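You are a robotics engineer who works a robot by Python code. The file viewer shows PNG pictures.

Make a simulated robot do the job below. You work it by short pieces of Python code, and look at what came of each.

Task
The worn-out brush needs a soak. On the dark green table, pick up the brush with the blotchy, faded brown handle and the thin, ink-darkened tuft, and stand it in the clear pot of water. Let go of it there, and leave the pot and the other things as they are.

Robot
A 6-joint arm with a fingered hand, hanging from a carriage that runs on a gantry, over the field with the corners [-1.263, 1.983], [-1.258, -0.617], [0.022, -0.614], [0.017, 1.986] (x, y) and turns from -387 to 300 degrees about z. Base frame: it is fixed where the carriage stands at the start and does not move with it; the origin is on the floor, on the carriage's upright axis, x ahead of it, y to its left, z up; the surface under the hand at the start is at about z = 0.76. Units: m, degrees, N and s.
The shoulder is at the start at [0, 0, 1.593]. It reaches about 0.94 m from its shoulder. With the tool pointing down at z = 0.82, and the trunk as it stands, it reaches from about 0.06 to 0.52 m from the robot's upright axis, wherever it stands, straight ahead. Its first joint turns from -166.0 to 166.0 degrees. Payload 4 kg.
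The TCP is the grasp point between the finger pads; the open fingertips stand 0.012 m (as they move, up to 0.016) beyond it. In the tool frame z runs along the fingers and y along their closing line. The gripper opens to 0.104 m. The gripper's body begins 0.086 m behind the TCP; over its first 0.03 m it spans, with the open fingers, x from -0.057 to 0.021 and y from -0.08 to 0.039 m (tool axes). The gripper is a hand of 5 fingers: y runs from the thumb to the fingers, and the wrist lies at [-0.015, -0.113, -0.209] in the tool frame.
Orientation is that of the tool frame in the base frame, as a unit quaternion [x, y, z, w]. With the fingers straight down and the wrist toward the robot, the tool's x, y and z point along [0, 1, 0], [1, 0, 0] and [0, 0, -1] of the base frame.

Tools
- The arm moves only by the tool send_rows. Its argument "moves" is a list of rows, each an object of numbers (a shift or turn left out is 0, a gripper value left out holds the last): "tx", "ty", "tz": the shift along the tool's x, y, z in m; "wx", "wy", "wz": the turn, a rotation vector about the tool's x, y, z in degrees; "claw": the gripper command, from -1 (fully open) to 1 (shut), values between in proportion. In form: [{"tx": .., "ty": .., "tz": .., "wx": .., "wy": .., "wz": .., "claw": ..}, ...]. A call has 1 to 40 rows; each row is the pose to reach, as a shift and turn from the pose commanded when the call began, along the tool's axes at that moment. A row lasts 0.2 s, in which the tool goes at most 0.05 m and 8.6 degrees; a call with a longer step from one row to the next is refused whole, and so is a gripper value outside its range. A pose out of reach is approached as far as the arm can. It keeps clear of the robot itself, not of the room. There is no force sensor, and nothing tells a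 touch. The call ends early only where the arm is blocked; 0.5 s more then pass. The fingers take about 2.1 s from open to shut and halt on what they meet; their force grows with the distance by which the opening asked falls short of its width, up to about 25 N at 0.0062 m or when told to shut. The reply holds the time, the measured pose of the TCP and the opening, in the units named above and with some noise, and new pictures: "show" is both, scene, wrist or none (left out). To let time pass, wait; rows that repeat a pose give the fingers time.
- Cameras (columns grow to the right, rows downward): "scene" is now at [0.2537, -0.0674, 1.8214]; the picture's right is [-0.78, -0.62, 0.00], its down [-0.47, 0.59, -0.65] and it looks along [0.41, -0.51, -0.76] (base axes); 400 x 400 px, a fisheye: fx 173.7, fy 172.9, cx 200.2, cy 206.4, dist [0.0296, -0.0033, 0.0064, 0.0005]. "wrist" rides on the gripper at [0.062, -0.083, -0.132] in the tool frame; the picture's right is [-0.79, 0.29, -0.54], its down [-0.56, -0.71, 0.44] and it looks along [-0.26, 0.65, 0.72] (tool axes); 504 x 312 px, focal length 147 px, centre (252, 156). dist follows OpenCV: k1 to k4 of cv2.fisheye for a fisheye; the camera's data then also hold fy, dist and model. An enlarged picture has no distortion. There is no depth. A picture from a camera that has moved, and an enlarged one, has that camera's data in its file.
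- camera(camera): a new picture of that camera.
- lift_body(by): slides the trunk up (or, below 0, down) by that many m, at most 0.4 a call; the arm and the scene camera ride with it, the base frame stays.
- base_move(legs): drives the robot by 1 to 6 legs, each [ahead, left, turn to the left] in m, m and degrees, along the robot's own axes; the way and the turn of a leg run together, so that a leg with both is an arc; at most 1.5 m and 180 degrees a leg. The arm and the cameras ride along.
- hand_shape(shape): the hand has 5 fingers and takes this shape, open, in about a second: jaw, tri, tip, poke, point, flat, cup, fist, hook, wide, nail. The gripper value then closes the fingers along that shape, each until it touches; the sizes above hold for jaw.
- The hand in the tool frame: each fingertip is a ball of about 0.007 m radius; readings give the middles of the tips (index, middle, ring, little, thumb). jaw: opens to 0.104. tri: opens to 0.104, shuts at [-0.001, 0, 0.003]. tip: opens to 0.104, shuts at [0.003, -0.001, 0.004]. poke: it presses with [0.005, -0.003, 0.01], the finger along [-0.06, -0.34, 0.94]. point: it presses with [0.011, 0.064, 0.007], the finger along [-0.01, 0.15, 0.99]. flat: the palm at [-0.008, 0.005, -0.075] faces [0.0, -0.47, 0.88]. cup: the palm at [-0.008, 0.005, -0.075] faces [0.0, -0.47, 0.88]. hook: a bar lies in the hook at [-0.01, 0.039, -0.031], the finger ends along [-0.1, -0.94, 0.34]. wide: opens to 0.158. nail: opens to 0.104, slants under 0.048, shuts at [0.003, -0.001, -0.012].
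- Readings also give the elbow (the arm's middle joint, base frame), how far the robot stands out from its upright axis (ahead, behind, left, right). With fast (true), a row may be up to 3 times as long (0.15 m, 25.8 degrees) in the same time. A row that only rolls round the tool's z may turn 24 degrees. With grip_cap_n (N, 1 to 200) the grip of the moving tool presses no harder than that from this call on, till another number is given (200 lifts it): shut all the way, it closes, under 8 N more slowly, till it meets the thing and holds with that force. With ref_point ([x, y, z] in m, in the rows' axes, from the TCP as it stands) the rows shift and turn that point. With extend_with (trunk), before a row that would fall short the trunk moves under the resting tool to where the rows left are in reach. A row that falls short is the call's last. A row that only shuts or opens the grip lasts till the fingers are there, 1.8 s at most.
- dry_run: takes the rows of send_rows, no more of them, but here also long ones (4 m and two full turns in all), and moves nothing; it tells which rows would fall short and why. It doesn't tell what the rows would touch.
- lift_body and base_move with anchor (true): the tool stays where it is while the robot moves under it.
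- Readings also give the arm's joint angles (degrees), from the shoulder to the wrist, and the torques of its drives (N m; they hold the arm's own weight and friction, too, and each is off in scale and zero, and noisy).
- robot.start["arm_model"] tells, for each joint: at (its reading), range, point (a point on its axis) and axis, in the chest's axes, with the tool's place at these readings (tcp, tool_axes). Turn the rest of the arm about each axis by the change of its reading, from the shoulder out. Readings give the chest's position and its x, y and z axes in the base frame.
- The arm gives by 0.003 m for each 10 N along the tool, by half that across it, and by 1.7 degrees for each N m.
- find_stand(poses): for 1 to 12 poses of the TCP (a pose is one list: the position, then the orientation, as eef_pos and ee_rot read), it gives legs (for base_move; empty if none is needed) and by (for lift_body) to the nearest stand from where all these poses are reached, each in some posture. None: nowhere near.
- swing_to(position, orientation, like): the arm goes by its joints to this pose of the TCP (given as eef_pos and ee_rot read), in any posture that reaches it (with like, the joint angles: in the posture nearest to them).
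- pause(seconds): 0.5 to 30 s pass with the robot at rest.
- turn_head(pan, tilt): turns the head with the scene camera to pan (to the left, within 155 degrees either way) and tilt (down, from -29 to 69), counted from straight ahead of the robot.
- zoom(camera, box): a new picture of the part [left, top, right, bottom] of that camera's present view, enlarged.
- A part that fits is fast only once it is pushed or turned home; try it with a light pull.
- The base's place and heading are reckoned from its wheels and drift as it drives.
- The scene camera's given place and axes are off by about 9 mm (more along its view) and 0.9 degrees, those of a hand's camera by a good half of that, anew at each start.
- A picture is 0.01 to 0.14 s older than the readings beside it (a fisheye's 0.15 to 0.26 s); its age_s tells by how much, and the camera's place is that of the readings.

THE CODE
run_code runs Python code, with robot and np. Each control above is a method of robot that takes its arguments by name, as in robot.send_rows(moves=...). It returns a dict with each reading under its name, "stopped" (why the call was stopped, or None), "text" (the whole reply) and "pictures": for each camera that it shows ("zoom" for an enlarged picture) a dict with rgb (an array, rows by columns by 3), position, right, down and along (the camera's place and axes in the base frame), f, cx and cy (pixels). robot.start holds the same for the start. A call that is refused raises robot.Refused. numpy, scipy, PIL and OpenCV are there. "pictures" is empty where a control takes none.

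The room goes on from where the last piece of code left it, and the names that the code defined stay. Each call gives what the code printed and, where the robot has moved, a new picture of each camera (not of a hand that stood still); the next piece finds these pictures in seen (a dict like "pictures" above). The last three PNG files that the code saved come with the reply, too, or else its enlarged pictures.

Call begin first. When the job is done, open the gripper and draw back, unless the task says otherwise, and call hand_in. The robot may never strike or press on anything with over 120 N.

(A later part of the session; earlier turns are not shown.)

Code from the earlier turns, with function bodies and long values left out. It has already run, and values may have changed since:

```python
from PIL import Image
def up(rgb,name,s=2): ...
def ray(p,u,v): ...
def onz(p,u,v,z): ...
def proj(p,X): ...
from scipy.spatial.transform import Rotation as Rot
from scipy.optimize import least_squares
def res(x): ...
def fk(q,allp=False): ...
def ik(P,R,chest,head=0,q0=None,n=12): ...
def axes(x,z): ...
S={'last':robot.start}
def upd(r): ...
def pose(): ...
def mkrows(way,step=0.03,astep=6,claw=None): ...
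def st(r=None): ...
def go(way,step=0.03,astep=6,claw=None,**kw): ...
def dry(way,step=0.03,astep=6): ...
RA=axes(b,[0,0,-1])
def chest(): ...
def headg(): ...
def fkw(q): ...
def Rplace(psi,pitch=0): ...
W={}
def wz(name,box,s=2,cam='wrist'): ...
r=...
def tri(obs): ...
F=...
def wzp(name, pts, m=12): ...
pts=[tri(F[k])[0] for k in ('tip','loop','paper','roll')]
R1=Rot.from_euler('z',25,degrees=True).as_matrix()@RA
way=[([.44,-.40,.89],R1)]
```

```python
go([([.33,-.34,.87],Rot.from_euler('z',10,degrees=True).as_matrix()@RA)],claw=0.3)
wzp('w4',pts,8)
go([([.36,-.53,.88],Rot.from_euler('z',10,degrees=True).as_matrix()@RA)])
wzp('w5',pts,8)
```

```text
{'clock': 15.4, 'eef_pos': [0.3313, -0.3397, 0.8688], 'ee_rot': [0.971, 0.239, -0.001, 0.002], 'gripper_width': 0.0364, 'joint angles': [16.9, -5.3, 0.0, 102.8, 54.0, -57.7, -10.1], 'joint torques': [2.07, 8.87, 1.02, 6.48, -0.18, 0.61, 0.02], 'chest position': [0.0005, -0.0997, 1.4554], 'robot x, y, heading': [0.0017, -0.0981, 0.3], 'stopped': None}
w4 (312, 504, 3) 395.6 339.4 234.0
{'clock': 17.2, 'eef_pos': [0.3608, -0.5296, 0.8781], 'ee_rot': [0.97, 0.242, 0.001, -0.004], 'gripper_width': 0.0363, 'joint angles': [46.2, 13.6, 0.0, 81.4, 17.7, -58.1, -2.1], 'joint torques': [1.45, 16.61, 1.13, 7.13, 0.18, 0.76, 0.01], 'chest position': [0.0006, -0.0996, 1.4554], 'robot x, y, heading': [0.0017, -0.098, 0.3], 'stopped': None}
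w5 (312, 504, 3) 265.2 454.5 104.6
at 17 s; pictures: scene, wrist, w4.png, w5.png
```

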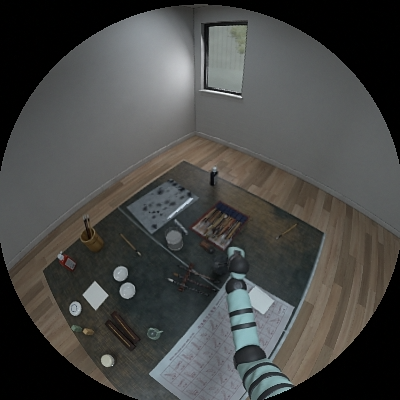

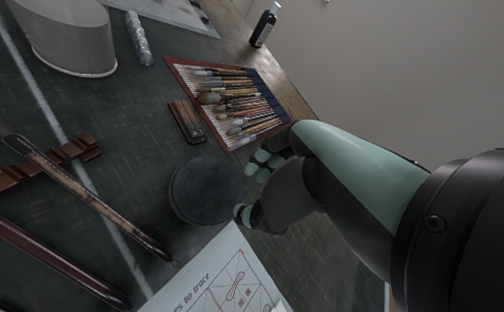

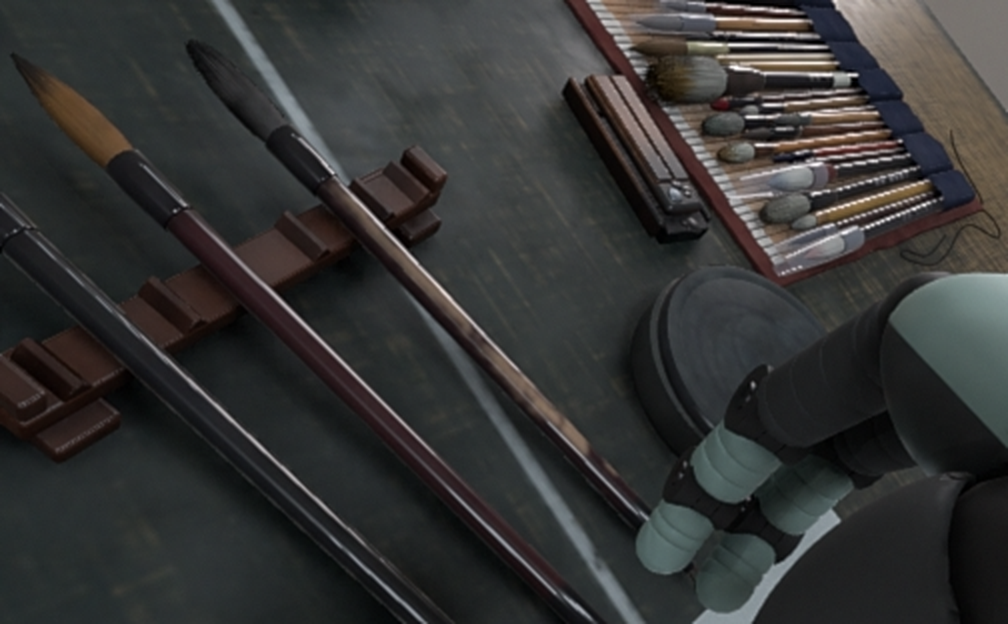

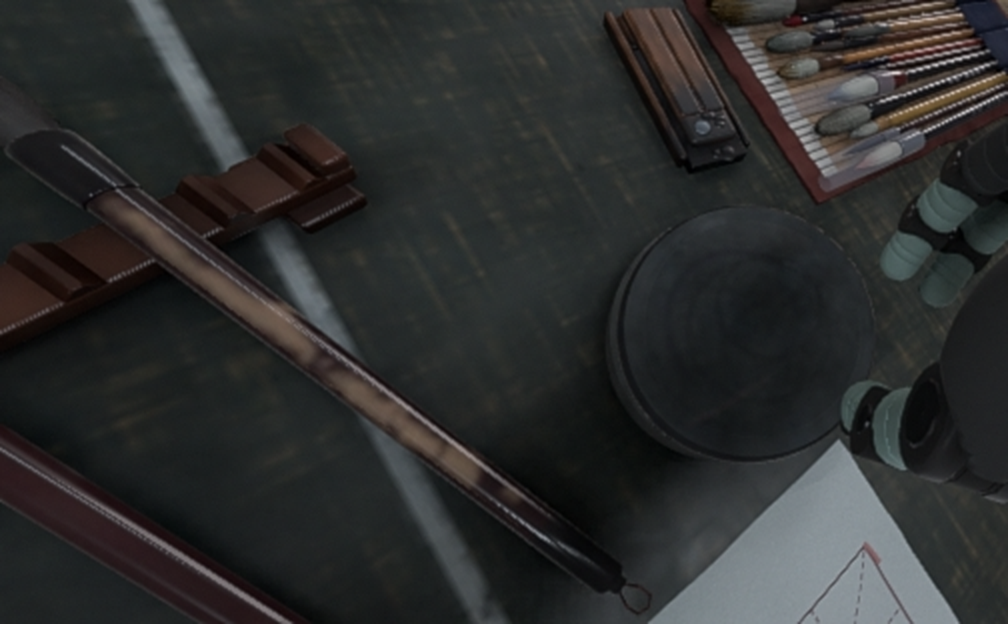

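```python
F['tip']+=[('w4',190,44)];F['f1']+=[('w4',279,137),('w5',38,140)];F['f2']+=[('w4',328,186),('w5',112,200)]
F['roll']+=[('w4',781,285),('w5',818,202)];F['end']+=[('w5',615,581)];F['loop']+=[('w5',636,598)];F['paper']+=[('w5',838,439)]
F['dot']=[('w1',579,315),('w2',791,76),('w4',676,192),('w5',702,127)]
F['bl']=[('w2',542,343),('w4',472,343),('w5',322,368)]
for k,o in F.items(): print(k,*tri(o))
ft=S['last']['fingertips']; print(ft)
for n in ('w4','w5'):
    P,R=W[n]['pose']
    print(n,[ (proj(W[n],P+R@np.array(ft[i]))*2).round(0) for i in (0,1,4)])
def corr(p,x):
    P,R=p['pose']; q=dict(p); dR=R@Rot.from_rotvec(x[:3]).as_matrix()@R.T
    for k in ('right','down','along'): q[k]=dR@p[k]
    q['position']=p['position']+R@x[3:6]; return q
keys=list(F)
def resb(x):
    out=list(x[:3]/np.radians(.5)*1.5)+list(x[3:6]/.004*1.5)
    for i,k in enumerate(keys):
        for n,u,v in F[k]: out+=list(proj(corr(W[n],x),x[6+3*i:9+3*i])*2-[u,v])
    for n,u,v in (('w4',666,545),('w5',902,259)):
        P,R=W[n]['pose']; out+=list(0.5*(proj(corr(W[n],x),P+R@np.array(ft[0]))*2-[u,v]))
    return np.array(out)
s=least_squares(resb,np.r_[np.zeros(6),np.concatenate([tri(F[k])[0] for k in keys])],loss='soft_l1',f_scale=2)
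print(np.degrees(s.x[:3]),s.x[3:6],np.sqrt(np.mean(s.fun**2)),s.fun[-4:])
CX=s.x[:6]; PT={k:s.x[6+3*i:9+3*i] for i,k in enumerate(keys)}
for k in PT: print(k,PT[k])
```

```text
tip [ 0.5784 -0.3714  0.7851] [array([-0.6,  0.9]), array([ 4.6, -0.8]), array([-1.9, -1.1])]
f1 [ 0.5413 -0.383   0.7811] [array([-0.4, -0.4]), array([ 3.3, -0.6]), array([-0.7,  0.4]), array([-2.5,  0.8])]
f2 [ 0.5209 -0.3891  0.7792] [array([2.5, 0.1]), array([2.8, 1.9]), array([-2.9,  0.3]), array([-4.3, -4.1])]
end [ 0.3401 -0.4443  0.7627] [array([-1. ,  0.9]), array([ 0.7, -1.4]), array([ 1. , -0.2])]
loop [ 0.3307 -0.447   0.7593] [array([-0. ,  0.5]), array([ 0.5, -0.1]), array([-0.3, -1.2])]
paper [ 0.3223 -0.5441  0.7579] [array([-0.5,  0. ]), array([-0.7, -0.9]), array([1.2, 1.1])]
roll [ 0.4331 -0.6062  0.7666] [array([-0.1,  1.4]), array([ 3.8, -1.1]), array([-3.3, -0.4]), array([-0., -1.])]
dot [ 0.4942 -0.5659  0.7746] [array([-1.1,  0.9]), array([ 1.3, -0.7]), array([0.1, 2. ]), array([ 0.2, -2.3])]
bl [ 0.4521 -0.4092  0.7727] [array([1. , 5.6]), array([-0.3, -1.5]), array([ 1.1, -4.5])]
[[0.0083, 0.0254, 0.0038], [-0.0095, 0.0239, 0.0045], [-0.0257, -0.0077, -0.0556], [-0.0419, -0.0102, -0.0615], [-0.0004, -0.0256, 0.0033]]
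w4 [array([679., 536.]), array([736., 582.]), array([639., 764.])]
w5 [array([905., 249.]), array([943., 280.]), array([878., 399.])]
[ 0.2102  0.1499 -0.1041] [-0.0015  0.0053 -0.0002] 1.462614004760316 [ 2.2069  2.2606 -1.4004 -0.6683]
tip [ 0.5786 -0.3747  0.7861]
f1 [ 0.5429 -0.3871  0.7806]
f2 [ 0.5224 -0.3934  0.7784]
end [ 0.3411 -0.4485  0.7619]
loop [ 0.3316 -0.4512  0.7587]
paper [ 0.3236 -0.5481  0.7574]
roll [ 0.4342 -0.6096  0.7662]
dot [ 0.4955 -0.5697  0.7737]
bl [ 0.4529 -0.413   0.7729]
at 17 s; pictures: none, as the robot has not moved
```

```python
def tric(obs):
    A=np.zeros((3,3));B=np.zeros(3)
    for n,u,v in obs:
        o,d=ray(corr(W[n],CX),u/2,v/2); M=np.eye(3)-np.outer(d,d); A+=M;B+=M@o
    X=np.linalg.solve(A,B)
    return X,[ (proj(corr(W[n],CX),X)*2-[u,v]).round(1) for n,u,v in obs]
n2=tric([('w1',205,492),('w2',100,322),('w4',178,217)]);print(n2)
ne=onz(corr(W['w3'],CX),272/2,521/2,.7625);print(ne)
L=np.array([PT[k] for k in ('end','bl','f2','f1')]); c0=L.mean(0); bx=np.linalg.svd(L-c0)[2][0]; bx*=np.sign(bx[0]); print(bx)
E=c0+bx*((PT['end']-c0)@bx)
G=E+bx*0.073
RG=axes(bx,[0,0,-1]); RG=axes(bx,np.cross(bx,np.cross([0,0,-1],bx)))
print(G,RG, 'tip in tool',RG.T@(PT['tip']-G))
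print('neighbour',RG.T@(n2[0]-G),RG.T@(ne-G))
TG=G-RG[:,2]*0.001
way=[([.40,-.45,.86],RG),(TG-RG[:,2]*0.05,RG)]
go(way,step=0.02,claw=0.42)
print(S['last']['fingertips'])
def overlay(name,pts,cols=None):
    import cv2
    p=corr(W[name],CX); im=np.array(Image.open(name+'.png').convert('RGB')).copy()
    for i,X in enumerate(pts):
        u,v=proj(p,X)*2; cv2.circle(im,(int(u),int(v)),3,(cols[i] if cols else (255,0,0)),-1)
    Image.fromarray(im).save(name+'.png')
wz('w6',[150,120,310,280])
P,R=pose(); overlay('w6',[E+bx*t for t in np.arange(0,.25,.02)]+[G]+[P+R@np.array(S['last']['fingertips'][i]) for i in (0,1,4)],[(255,0,0)]*13+[(255,255,0)]+[(0,0,255)]*3)
```

```text
(array([ 0.5169, -0.3415,  0.7808]), [array([0.3, 1. ]), array([ 1.5, -2.1]), array([-1.4, -0.4])])
[ 0.3315 -0.3992  0.7625]
[0.9533 0.2892 0.0875]
[ 0.4106 -0.4269  0.7685] [[ 0.9533  0.2903  0.0837]
 [ 0.2892 -0.9569  0.0254]
 [ 0.0875 -0.     -0.9962]] tip in tool [ 0.1768 -0.0012 -0.0021]
neighbour [ 0.1271 -0.0509 -0.0012] [-0.0679 -0.0496  0.    ]
{'clock': 19.3, 'eef_pos': [0.4044, -0.4295, 0.8201], 'ee_rot': [0.989, 0.144, 0.046, -0.004], 'gripper_width': 0.0294, 'joint angles': [27.9, 9.9, 0.0, 75.2, 35.2, -48.5, 13.1], 'joint torques': [1.6, 14.67, 1.0, 6.83, 0.3, 0.7, -0.03], 'chest position': [0.0006, -0.0997, 1.4554], 'robot x, y, heading': [0.0017, -0.098, 0.3], 'stopped': None}
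[[0.0073, 0.0219, 0.0038], [-0.0095, 0.0209, 0.0036], [-0.0261, -0.0068, -0.0551], [-0.0419, -0.0102, -0.0615], [0.0003, -0.0235, 0.0031]]
w6 (312, 504, 3) 286.8 294.9 70.2
at 19 s; pictures: scene, wrist, w6.png
```

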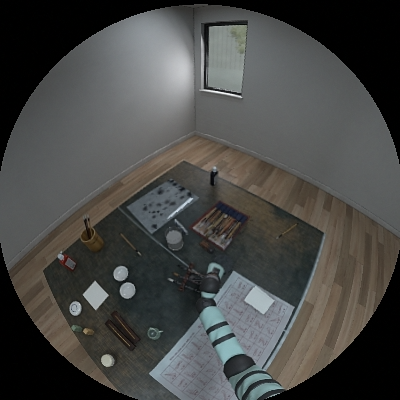

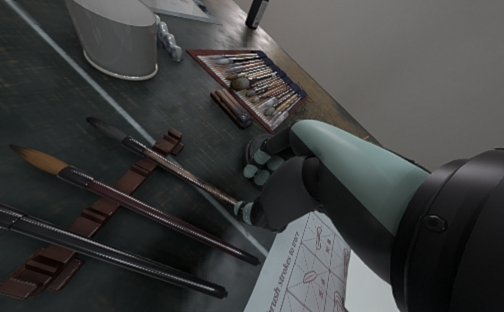

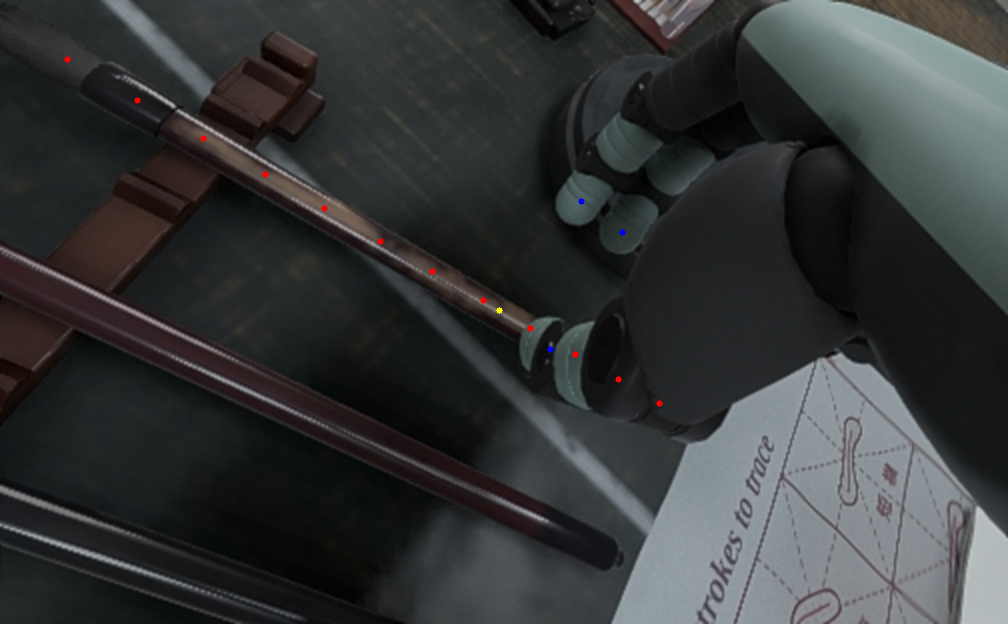

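```python
go([(TG-RG[:,2]*0.015,RG)],step=0.01)
P,R=pose(); print(R.T@(G-P))
go([(TG-RG[:,2]*0.001,RG)],step=0.005)
P,R=pose(); print(R.T@(G-P), R.T@bx)
wz('w7',[170,120,310,260])
overlay('w7',[E+bx*t for t in np.arange(0,.25,.02)]+[G]+[P+R@np.array(S['last']['fingertips'][i]) for i in (0,1,4)],[(255,0,0)]*13+[(255,255,0)]+[(0,0,255)]*3)
```

```text
{'clock': 20.6, 'eef_pos': [0.4097, -0.4257, 0.7836], 'ee_rot': [0.988, 0.151, 0.044, -0.004], 'gripper_width': 0.0294, 'joint angles': [28.2, 11.6, 0.0, 65.8, 30.3, -42.1, 18.8], 'joint torques': [2.04, 14.98, 1.09, 6.52, 0.34, 0.69, -0.04], 'chest position': [0.0006, -0.0998, 1.4554], 'robot x, y, heading': [0.0017, -0.098, 0.3], 'stopped': None}
[-0.0009  0.0014  0.0151]
{'clock': 21.4, 'eef_pos': [0.411, -0.4297, 0.7724], 'ee_rot': [0.988, 0.146, 0.044, -0.006], 'gripper_width': 0.0294, 'joint angles': [28.4, 12.9, 0.0, 62.0, 29.5, -40.2, 20.5], 'joint torques': [1.43, 13.8, 1.04, 5.24, 0.5, 0.44, -0.06], 'chest position': [0.0007, -0.0998, 1.4555], 'robot x, y, heading': [0.0017, -0.098, 0.3], 'stopped': None}
[ 0.     -0.0028  0.0039] [ 1.     -0.0011  0.0013]
w7 (312, 504, 3) 327.7 278.7 80.2
at 21 s; pictures: scene, wrist, w7.png
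```

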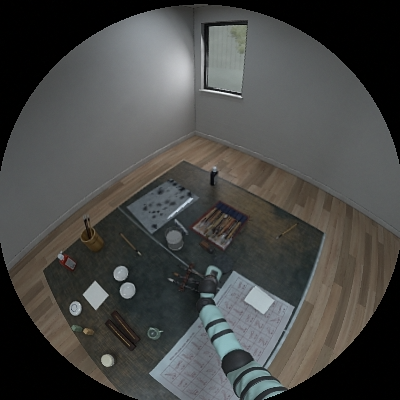

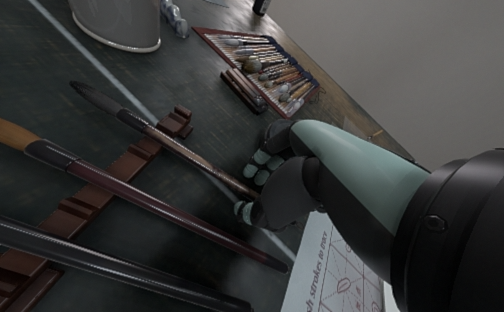

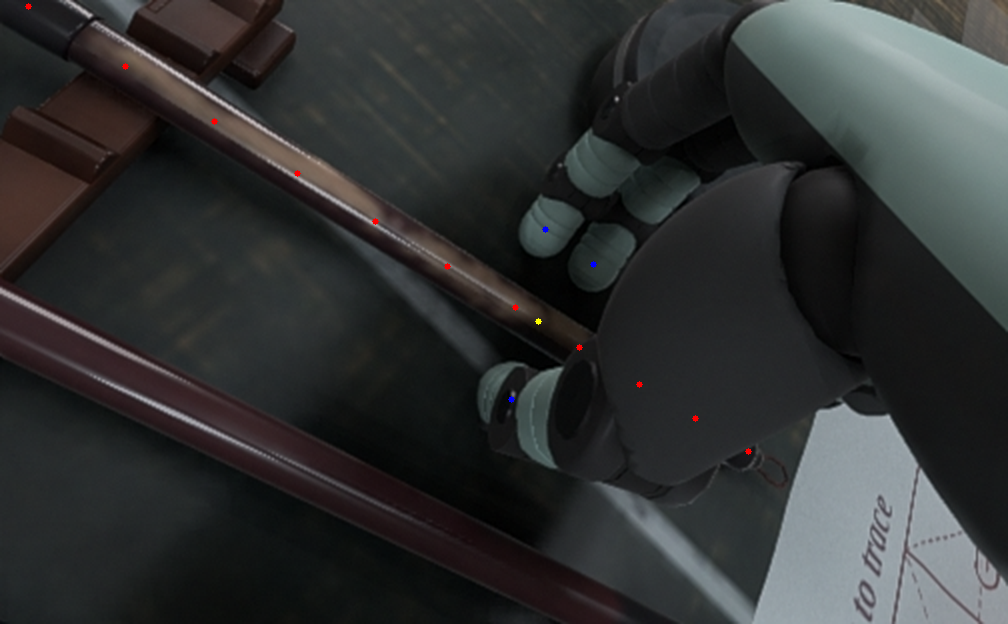

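```python
r=upd(robot.send_rows(moves=[{'ty':-0.002,'tz':0.002}]*2)); st(r)
P,R=pose(); print(R.T@(G-P), R.T@bx)
r=upd(robot.send_rows(moves=[{'claw':0.55},{'claw':0.68}],grip_cap_n=7)); st(r); print(r['fingertips'])
r=upd(robot.send_rows(moves=[{'claw':1},{'claw':1},{'claw':1}],grip_cap_n=7)); st(r); print(r['fingertips'])
P,R=pose()
wz('w8',[170,120,310,260])
overlay('w8',[E+bx*t for t in np.arange(0,.25,.02)]+[G]+[P+R@np.array(S['last']['fingertips'][i]) for i in (0,1,4)],[(255,0,0)]*13+[(255,255,0)]+[(0,0,255)]*3)
```

```text
{'clock': 21.9, 'eef_pos': [0.411, -0.4295, 0.772], 'ee_rot': [0.989, 0.145, 0.041, -0.006], 'gripper_width': 0.0298, 'joint angles': [28.2, 13.0, 0.0, 61.8, 29.9, -40.1, 20.3], 'joint torques': [1.22, 12.12, 1.07, 3.84, 0.32, -0.31, -0.09], 'chest position': [0.0009, -0.1, 1.4555], 'robot x, y, heading': [0.0017, -0.0981, 0.3], 'stopped': None}
[ 0.     -0.0026  0.0035] [ 1.     -0.0034 -0.0047]
{'clock': 23.6, 'eef_pos': [0.4107, -0.4285, 0.7709], 'ee_rot': [0.988, 0.146, 0.041, -0.008], 'gripper_width': 0.0184, 'joint angles': [28.3, 13.0, 0.0, 61.6, 29.6, -40.2, 20.5], 'joint torques': [1.47, 13.73, 1.19, 4.71, 0.22, 0.12, -0.03], 'chest position': [0.0007, -0.0999, 1.4554], 'robot x, y, heading': [0.0017, -0.098, 0.3], 'stopped': None}
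[[0.007, 0.0132, 0.0034], [-0.0104, 0.0138, 0.0025], [-0.0276, -0.0049, -0.0645], [-0.0417, -0.0081, -0.0698], [0.0012, -0.0077, -0.0005]]
{'clock': 24.9, 'eef_pos': [0.4106, -0.4283, 0.7708], 'ee_rot': [0.989, 0.145, 0.041, -0.008], 'gripper_width': 0.012, 'joint angles': [28.3, 13.0, 0.0, 61.6, 29.6, -40.2, 20.5], 'joint torques': [1.4, 13.31, 1.31, 4.95, 0.18, 0.16, -0.03], 'chest position': [0.0007, -0.0999, 1.4554], 'robot x, y, heading': [0.0017, -0.098, 0.3], 'stopped': None}
[[0.0058, 0.009, 0.0031], [-0.0094, 0.0099, 0.0025], [-0.0261, -0.0038, -0.0661], [-0.0427, -0.0071, -0.0706], [0.0011, -0.0043, 0.0002]]
w8 (312, 504, 3) 327.7 278.7 80.2
at 25 s; pictures: scene, wrist, w8.png
```

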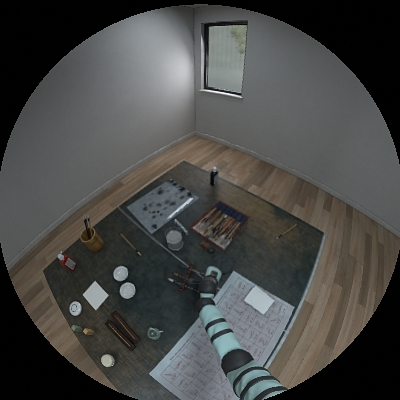

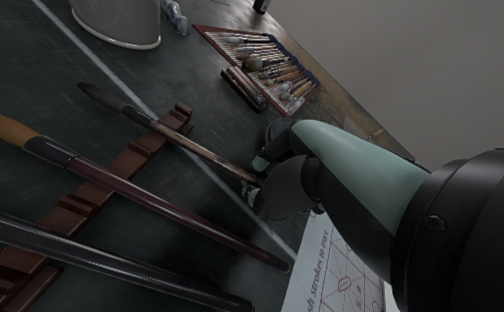

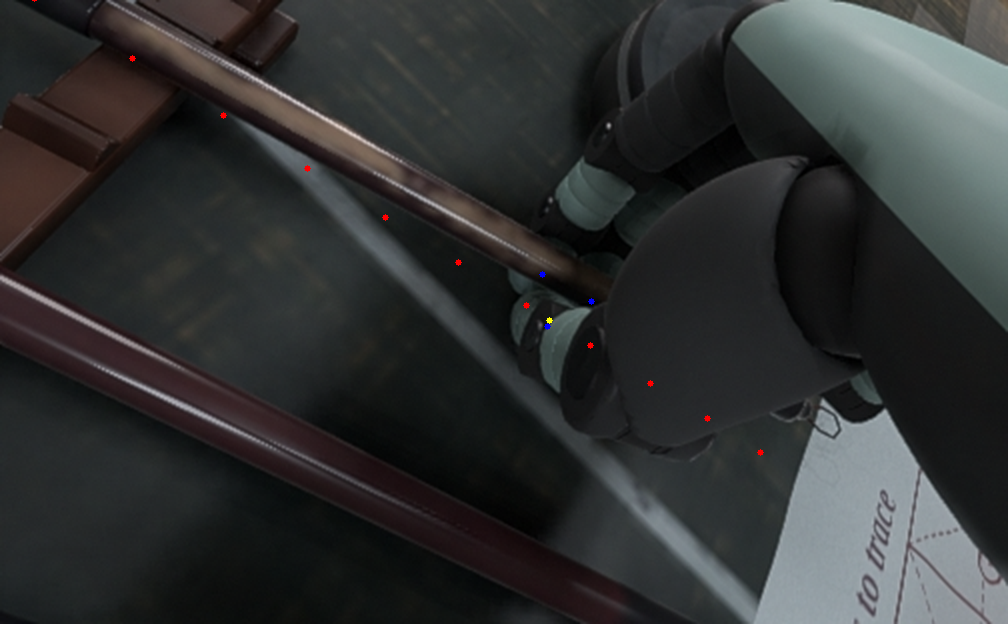

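```python
wz('w9',[60,60,320,240])
wz('w10',[225,145,290,210])
p=robot.camera(camera='scene')['pictures']['scene']
wz('s1',[165,250,230,315],cam='scene')
```

```text
w9 (312, 504, 3) 254.9 359.5 166.4
w10 (312, 504, 3) 705.9 225.6 52.8
s1 (400, 400, 3) 852.7 215.5 -219.6
at 26 s; pictures: w9.png, w10.png, s1.png
```

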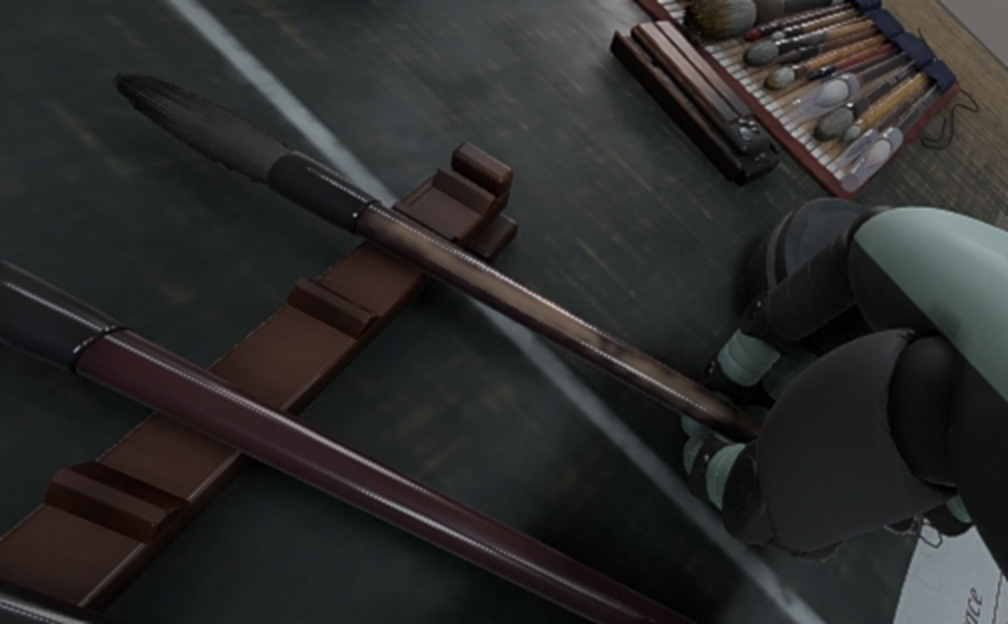

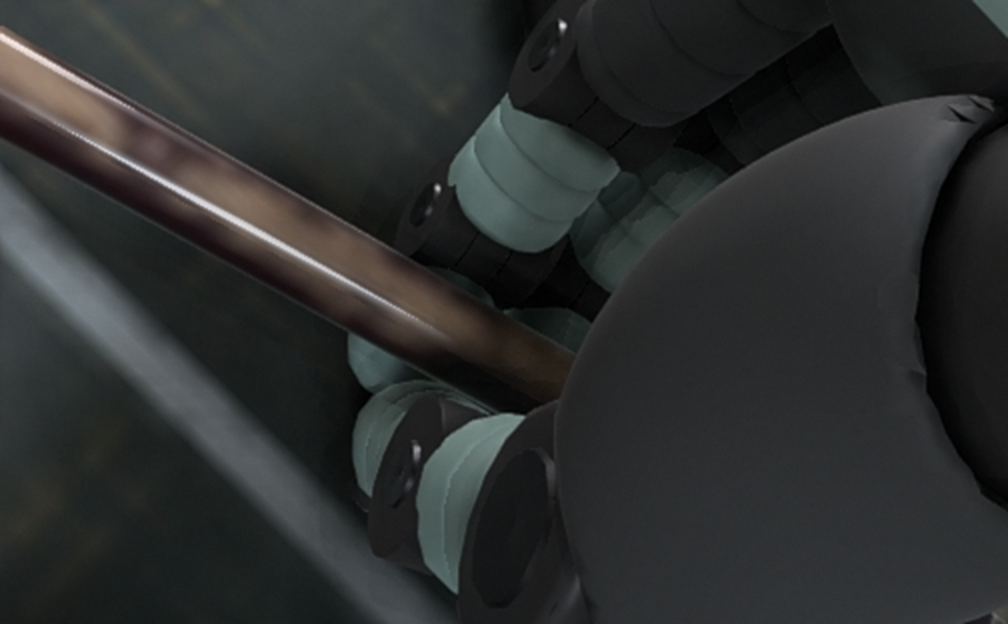

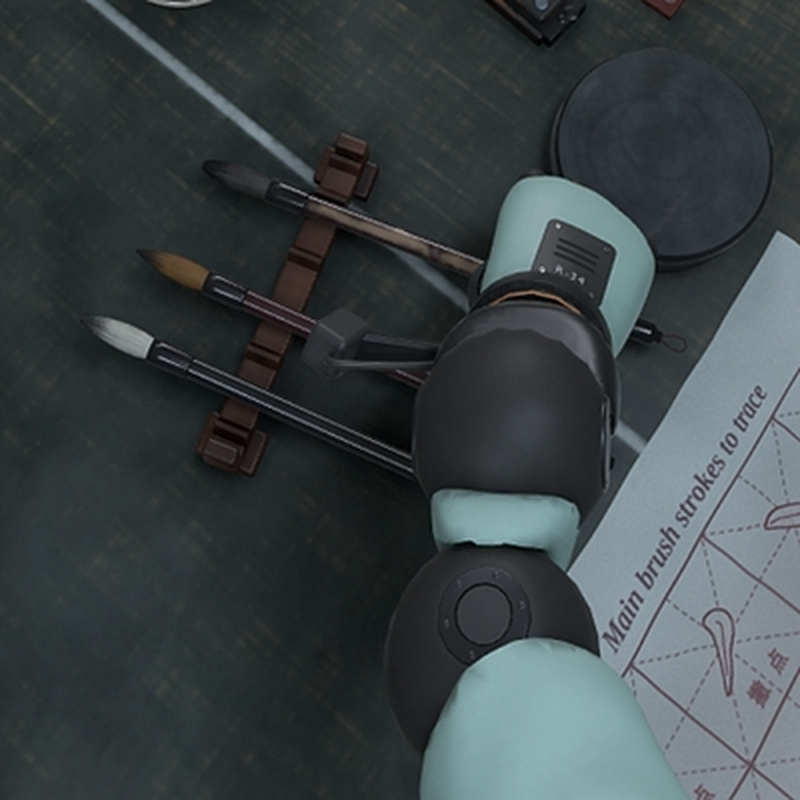

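```python
SD={k:(PT[k]-G)@bx for k in ('tip','f1','f2','bl','end','loop')}; print(SD)
def brushfit(name,obs):
    p=corr(W[name],CX); P,R=p['pose']
    def f(x):
        d=np.array([1,x[3],x[4]]); d/=np.linalg.norm(d)
        return np.concatenate([ (0.3 if k in('tip','loop') else 1)*(proj(p,P+R@(x[:3]+d*SD[k]))*2-uv) for k,uv in obs.items()]+[[x[1]/0.003]])
    s=least_squares(f,np.zeros(5)); print('grip pt in tool',s.x[:3],'slopes deg',np.degrees(s.x[3:]),'res',s.fun.round(1)); return s.x
brushfit('w9',dict(tip=(120,84),f1=(283,172),f2=(364,217),bl=(610,350),loop=(931,535)))
r=upd(robot.send_rows(moves=[{'tz':-0.003*k} for k in range(1,8)],grip_cap_n=10)); st(r); print(r['fingertips'])
wz('w11',[60,60,320,240])
```

```text
{'tip': np.float64(0.17679191785975745), 'f1': np.float64(0.13869086270169503), 'f2': np.float64(0.11712493451709435), 'bl': np.float64(0.04474317767767915), 'end': np.float64(-0.07300000000000004), 'loop': np.float64(-0.08318609668971566)}
grip pt in tool [ 0.0013  0.0081 -0.0074] slopes deg [-1.9128  5.1358] res [ 0.  -0.5 -0.8 -0.5  1.5  0.3 -1.4  0.9  1.8 -1.1  2.7]
{'clock': 27.4, 'eef_pos': [0.4076, -0.4266, 0.79], 'ee_rot': [0.988, 0.146, 0.04, -0.009], 'gripper_width': 0.0002, 'joint angles': [28.3, 11.6, 0.0, 67.3, 31.6, -44.0, 17.6], 'joint torques': [1.71, 15.79, 1.11, 6.0, 0.34, 0.74, 0.03], 'chest position': [0.0006, -0.0997, 1.4554], 'robot x, y, heading': [0.0017, -0.098, 0.3], 'stopped': None}
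[[0.0068, 0.0063, 0.0042], [-0.01, 0.0027, 0.0016], [-0.0256, -0.0073, -0.0617], [-0.0414, -0.0087, -0.066], [-0.0002, -0.0035, 0.0019]]
w11 (312, 504, 3) 254.9 359.5 166.4
at 28 s; pictures: scene, wrist, w11.png
```

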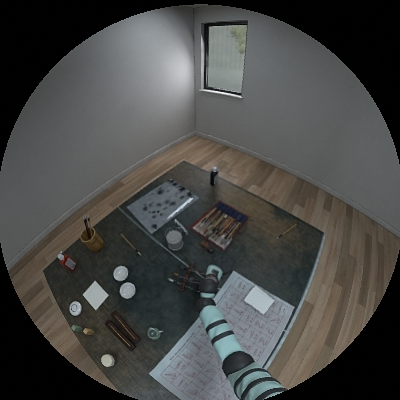

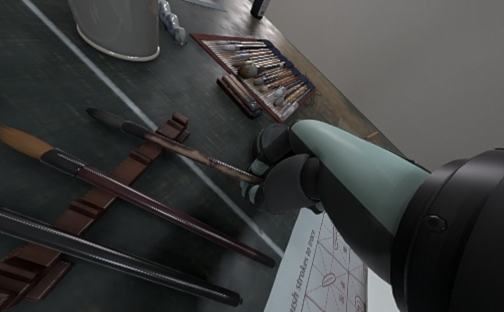

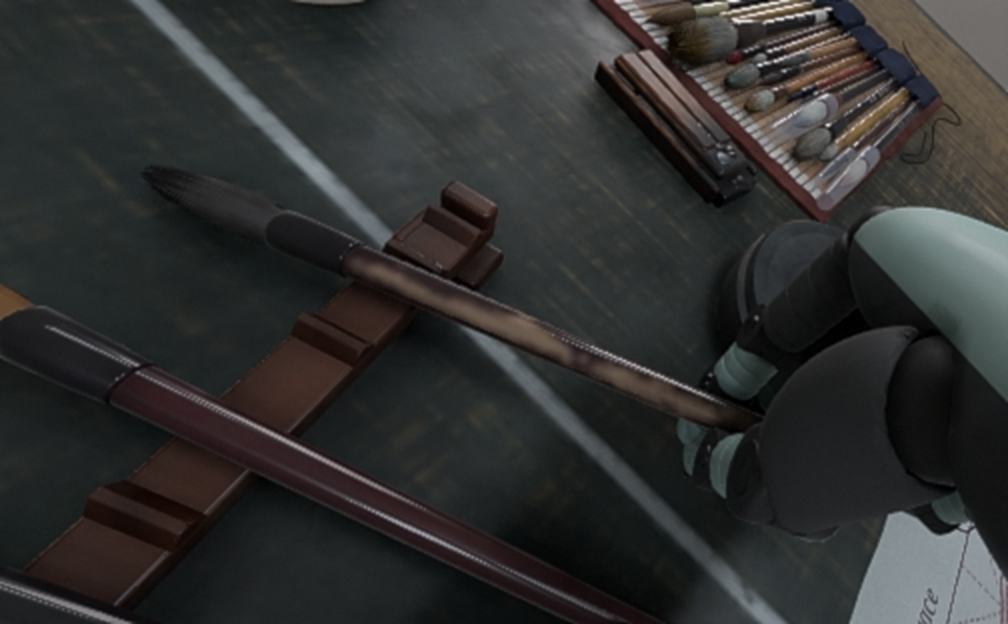

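```python
r=upd(robot.send_rows(moves=[{'tz':0.003*k} for k in range(1,7)])); st(r)
for c in (0.85,0.75,0.65,0.55,0.42):
    r=upd(robot.send_rows(moves=[{'claw':c}])); print(c,r['gripper_width'],[r['fingertips'][i] for i in (0,1,4)])
st(r)
P,R=pose()
wz('w12',[60,60,320,240])
overlay('w12',[E+bx*t for t in np.arange(0,.25,.02)]+[G]+[P+R@np.array(S['last']['fingertips'][i]) for i in (0,1,4)],[(255,0,0)]*13+[(255,255,0)]+[(0,0,255)]*3)
```

```text
{'clock': 30.8, 'eef_pos': [0.4108, -0.4281, 0.7723], 'ee_rot': [0.989, 0.145, 0.041, -0.008], 'gripper_width': 0.0002, 'joint angles': [28.4, 12.9, 0.0, 62.3, 29.7, -40.7, 20.2], 'joint torques': [1.8, 15.64, 1.05, 6.47, 0.37, 0.56, -0.07], 'chest position': [0.0007, -0.0998, 1.4554], 'robot x, y, heading': [0.0017, -0.098, 0.3], 'stopped': None}
0.85 0.0079 [[0.0065, 0.011, 0.0045], [-0.0101, 0.0106, 0.0037], [-0.0004, -0.0124, 0.0024]]
0.75 0.0131 [[0.0054, 0.0141, 0.0039], [-0.0105, 0.0133, 0.0035], [0.0, -0.0149, 0.003]]
0.65 0.0182 [[0.0068, 0.0165, 0.0049], [-0.0109, 0.0156, 0.0034], [0.0, -0.0164, 0.0031]]
0.55 0.0237 [[0.0075, 0.019, 0.0033], [-0.0104, 0.019, 0.0028], [-0.0001, -0.0198, 0.0028]]
0.42 0.0295 [[0.0076, 0.022, 0.0038], [-0.0104, 0.0217, 0.0026], [-0.0007, -0.0232, 0.0028]]
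{'clock': 34.8, 'eef_pos': [0.4107, -0.4279, 0.7724], 'ee_rot': [0.989, 0.145, 0.041, -0.009], 'gripper_width': 0.0295, 'joint angles': [28.4, 12.9, 0.0, 62.3, 29.7, -40.8, 20.2], 'joint torques': [1.8, 15.57, 1.12, 6.38, 0.46, 0.69, -0.02], 'chest position': [0.0006, -0.0997, 1.4554], 'robot x, y, heading': [0.0017, -0.098, 0.3], 'stopped': None}
w12 (312, 504, 3) 254.9 359.5 166.4
at 35 s; pictures: scene, wrist, w12.png
```

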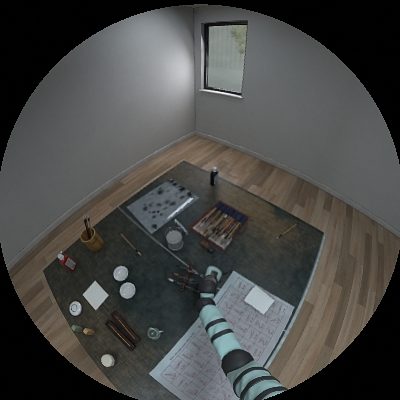

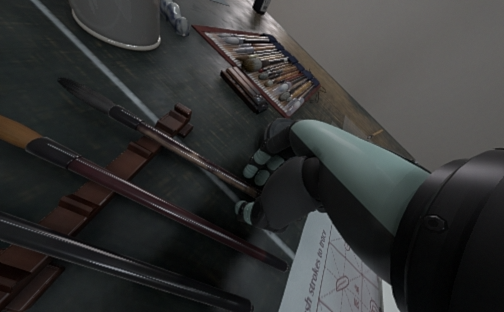

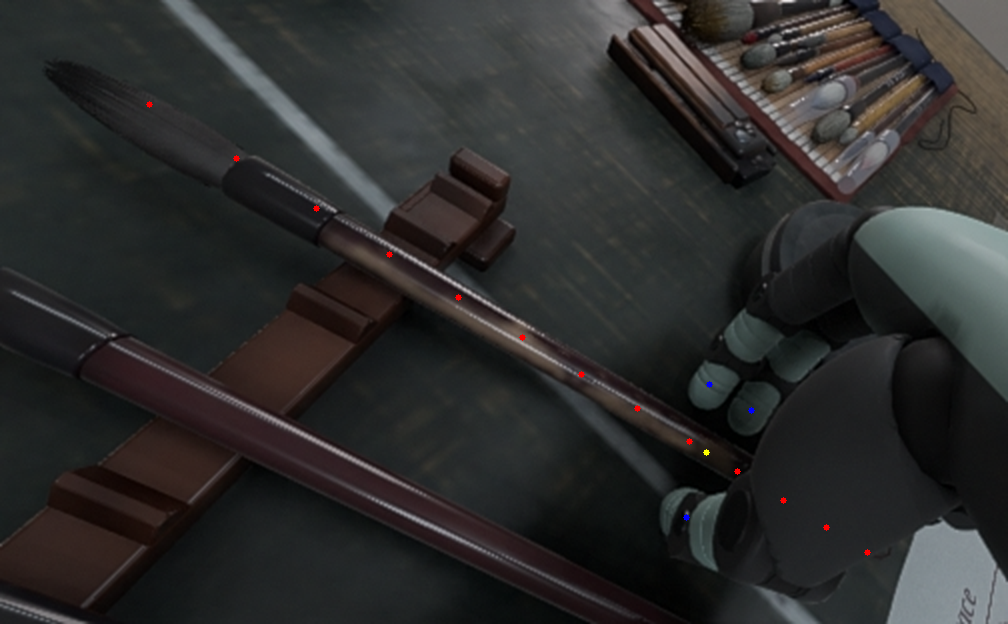

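```python
r=upd(robot.send_rows(moves=[{'tz':-0.01*k} for k in range(1,6)])); st(r)
def tp(r): 
    f=np.array(r['fingertips']); return f"w={r['gripper_width']:.4f} i={f[0]} m={f[1]} t={f[4]} ring={f[2]}"
for c in (0.55,0.62,0.68,0.74,0.8,0.86,1.0):
    r=upd(robot.send_rows(moves=[{'claw':c}],grip_cap_n=7)); print(c,r['clock'],tp(r))
    r=upd(robot.pause(seconds=1)); print('   ',r['clock'],tp(r))
r=upd(robot.send_rows(moves=[{'claw':0.42}])); print(tp(r))
```

```text
{'clock': 36.3, 'eef_pos': [0.4042, -0.4262, 0.8215], 'ee_rot': [0.988, 0.146, 0.041, -0.008], 'gripper_width': 0.03, 'joint angles': [27.7, 10.1, 0.0, 75.5, 36.0, -49.6, 12.3], 'joint torques': [1.75, 15.28, 1.07, 6.47, 0.33, 0.67, -0.02], 'chest position': [0.0006, -0.0998, 1.4554], 'robot x, y, heading': [0.0017, -0.098, 0.3], 'stopped': None}
0.55 37.4 w=0.0238 i=[0.0071 0.018  0.0045] m=[-0.0097  0.0179  0.0038] t=[ 0.     -0.0162  0.0015] ring=[-0.026  -0.007  -0.0574]
    38.4 w=0.0228 i=[0.0071 0.018  0.0045] m=[-0.0103  0.0192  0.0047] t=[ 0.0002 -0.0184  0.0026] ring=[-0.0247 -0.0079 -0.0551]
0.62 39.1 w=0.0182 i=[0.0071 0.018  0.0045] m=[-0.01    0.0165  0.0038] t=[-0.0004 -0.0166  0.003 ] ring=[-0.0247 -0.0079 -0.0551]
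    40.1 w=0.0178 i=[0.007  0.0173 0.004 ] m=[-0.01    0.0165  0.0038] t=[-0.0004 -0.0166  0.003 ] ring=[-0.0247 -0.0079 -0.0551]
0.68 40.5 w=0.0153 i=[0.0075 0.0145 0.0039] m=[-0.0106  0.0161  0.004 ] t=[-0.0004 -0.0166  0.003 ] ring=[-0.0247 -0.0079 -0.0551]
    41.5 w=0.0155 i=[0.0075 0.0145 0.0039] m=[-0.0097  0.0154  0.0037] t=[-0.0004 -0.0166  0.003 ] ring=[-0.0247 -0.0079 -0.0551]
0.74 41.9 w=0.0129 i=[0.0073 0.0141 0.0039] m=[-0.0101  0.0139  0.0041] t=[ 0.0002 -0.0149  0.003 ] ring=[-0.0247 -0.0079 -0.0551]
    42.9 w=0.0127 i=[0.0073 0.0141 0.0039] m=[-0.0101  0.0139  0.0041] t=[ 0.0002 -0.0149  0.003 ] ring=[-0.0247 -0.0079 -0.0551]
0.8 43.6 w=0.0097 i=[0.0056 0.0105 0.0029] m=[-0.0102  0.0123  0.0026] t=[ 0.0004 -0.0086  0.0019] ring=[-0.026  -0.0068 -0.0579]
    44.6 w=0.0097 i=[0.0081 0.0121 0.004 ] m=[-0.0104  0.0119  0.0038] t=[ 0.0002 -0.0131  0.0037] ring=[-0.0254 -0.0071 -0.055 ]
0.86 45.3 w=0.0072 i=[0.006  0.012  0.0042] m=[-0.0106  0.0098  0.0042] t=[ 0.0001 -0.011   0.0031] ring=[-0.0254 -0.0071 -0.055 ]
    46.3 w=0.0073 i=[0.006  0.012  0.0042] m=[-0.0096  0.0111  0.0038] t=[-0.0004 -0.0125  0.0036] ring=[-0.0258 -0.0077 -0.0553]
1.0 47.2 w=0.0000 i=[0.0051 0.0052 0.0036] m=[-0.0093  0.0032  0.0037] t=[ 0.001  -0.0048  0.0031] ring=[-0.0261 -0.0067 -0.0582]
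    48.2 w=0.0000 i=[0.0051 0.0052 0.0036] m=[-0.0093  0.0032  0.0037] t=[ 0.001  -0.0048  0.0031] ring=[-0.0274 -0.0056 -0.0653]
w=0.0288 i=[0.0067 0.0224 0.0044] m=[-0.0104  0.0224  0.0039] t=[-0.0002 -0.0237  0.0031] ring=[-0.0262 -0.0062 -0.0562]
at 49 s; pictures: scene, wrist
```

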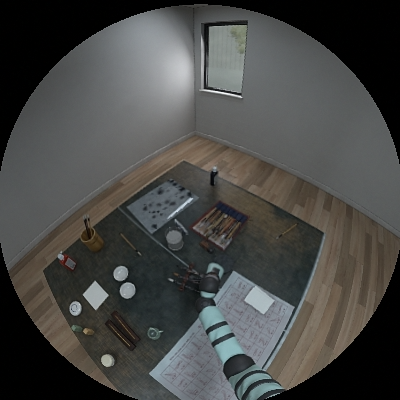

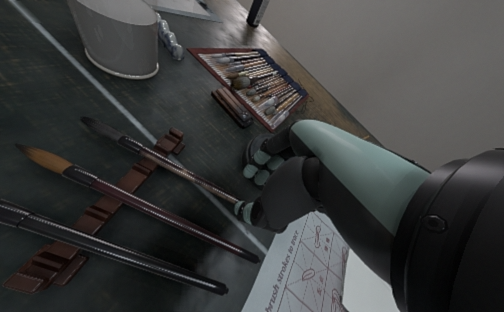

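```python
def resb2(x):
    return np.r_[resb(x),(x[6+3*keys.index('paper')+2]-0.7612)/0.0002]
s=least_squares(resb2,np.r_[CX,np.concatenate([PT[k] for k in keys])],loss='soft_l1',f_scale=2)
print(np.degrees(s.x[:3]),s.x[3:6],np.sqrt(np.mean(s.fun**2)),s.fun[-5:])
CX=s.x[:6]; PT={k:s.x[6+3*i:9+3*i] for i,k in enumerate(keys)}
for k in PT: print(k,PT[k])
wz('w13',[60,90,300,260])
go([([.375,-.50,.86],RG)],step=0.02)
wz('w14',[0,100,230,270])
```

```text
[ 0.1951  0.1329 -0.0901] [-0.0012  0.0049 -0.0009] 1.4702955223374328 [ 2.0146  2.4733 -1.522  -0.5104 -0.0702]
tip [ 0.5787 -0.3744  0.7868]
f1 [ 0.5429 -0.3867  0.7813]
f2 [ 0.5225 -0.393   0.7791]
end [ 0.3412 -0.448   0.7627]
loop [ 0.3317 -0.4508  0.7596]
paper [ 0.3243 -0.546   0.7612]
roll [ 0.4342 -0.6092  0.767 ]
dot [ 0.4955 -0.5693  0.7746]
bl [ 0.4529 -0.4126  0.7737]
w13 (312, 504, 3) 269.9 384.1 121.1
{'clock': 50.9, 'eef_pos': [0.3758, -0.5019, 0.8598], 'ee_rot': [0.988, 0.146, 0.044, -0.007], 'gripper_width': 0.0288, 'joint angles': [39.6, 12.4, 0.0, 79.1, 28.1, -54.0, 7.1], 'joint torques': [1.26, 15.99, 1.1, 7.05, 0.2, 0.82, -0.02], 'chest position': [0.0005, -0.0996, 1.4554], 'robot x, y, heading': [0.0017, -0.098, 0.3], 'stopped': None}
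w14 (312, 504, 3) 269.9 462.5 102.8
at 51 s; pictures: scene, wrist, w13.png, w14.png
```

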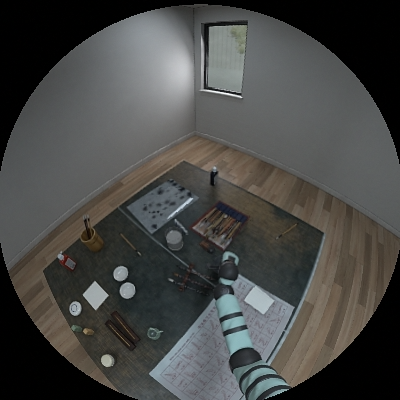

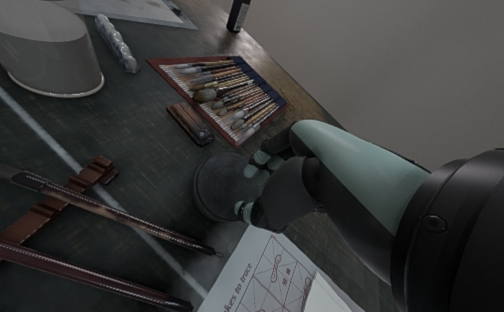

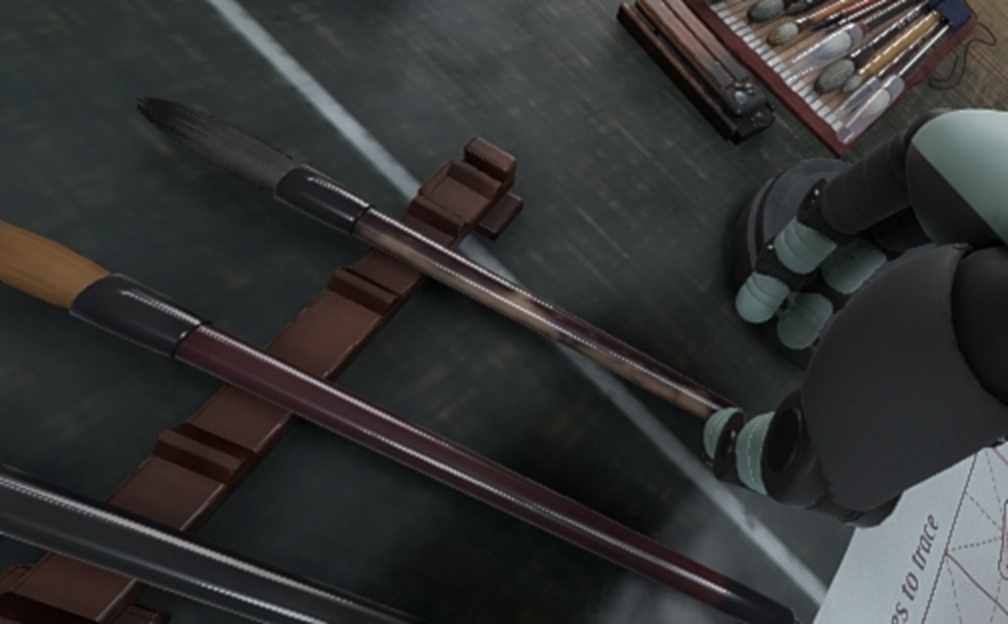

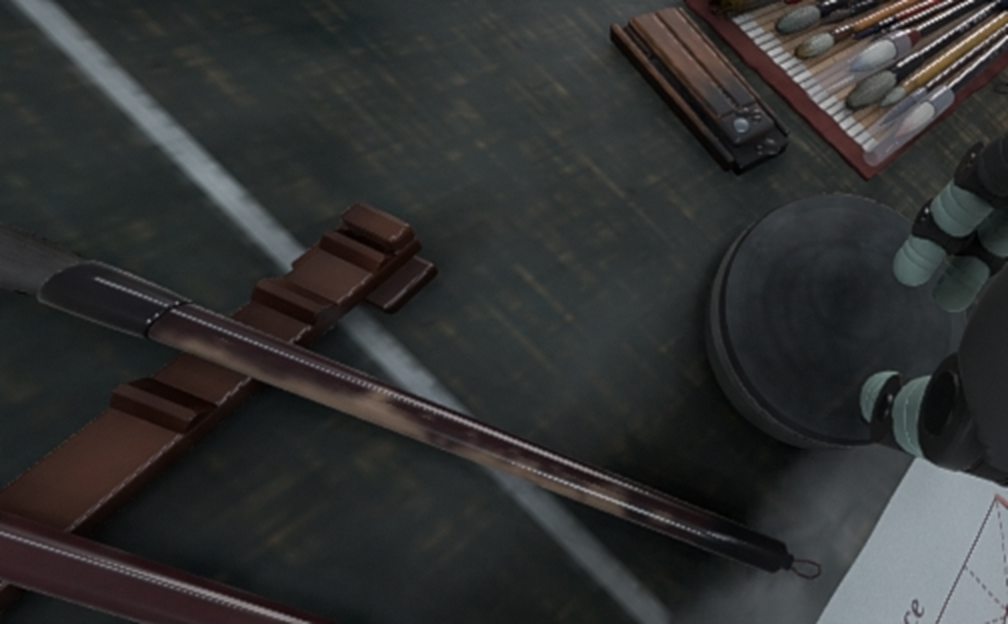

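```python
f2n=tric([('w12',326.5,228.5),('w13',361,221),('w14',168,320)]);print(f2n)
f1n=tric([('w12',236,173.5),('w13',289,182.5),('w14',65,280)]);print(f1n)
tipn=tric([('w12',46,68),('w13',140,103)]);print(tipn)
for z in (.7625,.764,.766):
    en=onz(corr(W['w14'],CX),785/2,557/2,z);print(en,np.linalg.norm(en-f2n[0]))
print(np.linalg.norm(PT['f2']-PT['end']))
# widths
p=corr(W['w14'],CX)
for (a,c),X in ((((190,302),(146,338)),f2n[0]),):
    z=(X-p['position'])@p['along']; o,d1=ray(p,a[0]/2,a[1]/2);o,d2=ray(p,c[0]/2,c[1]/2); print('diam',np.linalg.norm(d1-d2)*np.linalg.norm(X-o))
```

```text
(array([ 0.5268, -0.3894,  0.7774]), [array([2.9, 1.1]), array([-0.5,  1.7]), array([-2.9, -2.5])])
(array([ 0.5465, -0.3821,  0.781 ]), [array([4.4, 2.4]), array([-0.8,  0.5]), array([-4.4, -2. ])])
(array([ 0.5858, -0.3689,  0.7829]), [array([3.6, 0. ]), array([-2.6,  0.4])])
[ 0.347  -0.4528  0.7625] 0.19123031822973924
[ 0.3473 -0.4526  0.764 ] 0.1907179228630145
[ 0.3478 -0.4522  0.766 ] 0.19005244570998117
0.19011086308970587
diam 0.011002392438675901
at 51 s; pictures: none, as the robot has not moved
```

```python
E=np.array([.3474,-.4525,.7643]); bx=np.array([.5268,-.3894,.779])-E; bx/=np.linalg.norm(bx)
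G=E+bx*0.078
RG=axes(bx,np.cross(bx,np.cross([0,0,-1],bx)))
TG=G-RG[:,2]*(0.775-G[2]); print(G,TG)
go([(TG-RG[:,2]*0.07,RG),(TG-RG[:,2]*0.02,RG)],step=0.015)
def fine(T,Rt,n=2,tol=0.0006):
    for i in range(n):
        P,R=pose()
        if np.linalg.norm(P-T)<tol: break
        rows=mkrows([(T,Rt)],0.004,2); upd(robot.send_rows(moves=rows+rows[-1:]))
    P,R=pose(); print('err',R.T@(T-P),np.degrees(Rot.from_matrix(R.T@Rt).as_rotvec()))
fine(TG-RG[:,2]*0.02,RG,1)
fine(TG-RG[:,2]*0.003,RG,1)
fine(TG,RG,1); st()
P,R=pose()
wz('w15',[170,120,310,260])
overlay('w15',[E+bx*t for t in np.arange(0,.25,.02)]+[G]+[P+R@np.array(S['last']['fingertips'][i]) for i in (0,1,4)],[(255,0,0)]*13+[(255,255,0)]+[(0,0,255)]*3)
```

```text
[ 0.4208 -0.4267  0.7703] [ 0.4204 -0.4268  0.775 ]
{'clock': 53.2, 'eef_pos': [0.4208, -0.4276, 0.7962], 'ee_rot': [0.985, 0.168, 0.038, -0.008], 'gripper_width': 0.0288, 'joint angles': [28.0, 12.6, 0.0, 67.2, 30.6, -44.4, 15.9], 'joint torques': [1.53, 15.7, 1.11, 6.7, 0.3, 0.78, -0.02], 'chest position': [0.0006, -0.0997, 1.4554], 'robot x, y, heading': [0.0017, -0.098, 0.3], 'stopped': None}
err [ 0.0012  0.0008 -0.    ] [0.5818 0.3329 0.0025]
err [-0.0012 -0.0013  0.001 ] [ 0.0751 -0.1021 -0.017 ]
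err [ 0.0003  0.0014 -0.0019] [ 0.0559  0.0107 -0.0178]
{'clock': 55.8, 'eef_pos': [0.4198, -0.4255, 0.7731], 'ee_rot': [0.985, 0.168, 0.038, -0.006], 'gripper_width': 0.0288, 'joint angles': [28.3, 13.5, 0.0, 61.7, 28.3, -40.3, 18.9], 'joint torques': [1.8, 16.26, 0.9, 6.36, 0.34, 0.71, -0.03], 'chest position': [0.0006, -0.0998, 1.4554], 'robot x, y, heading': [0.0017, -0.098, 0.3], 'stopped': None}
w15 (312, 504, 3) 327.7 278.7 80.2
at 56 s; pictures: scene, wrist, w15.png
```

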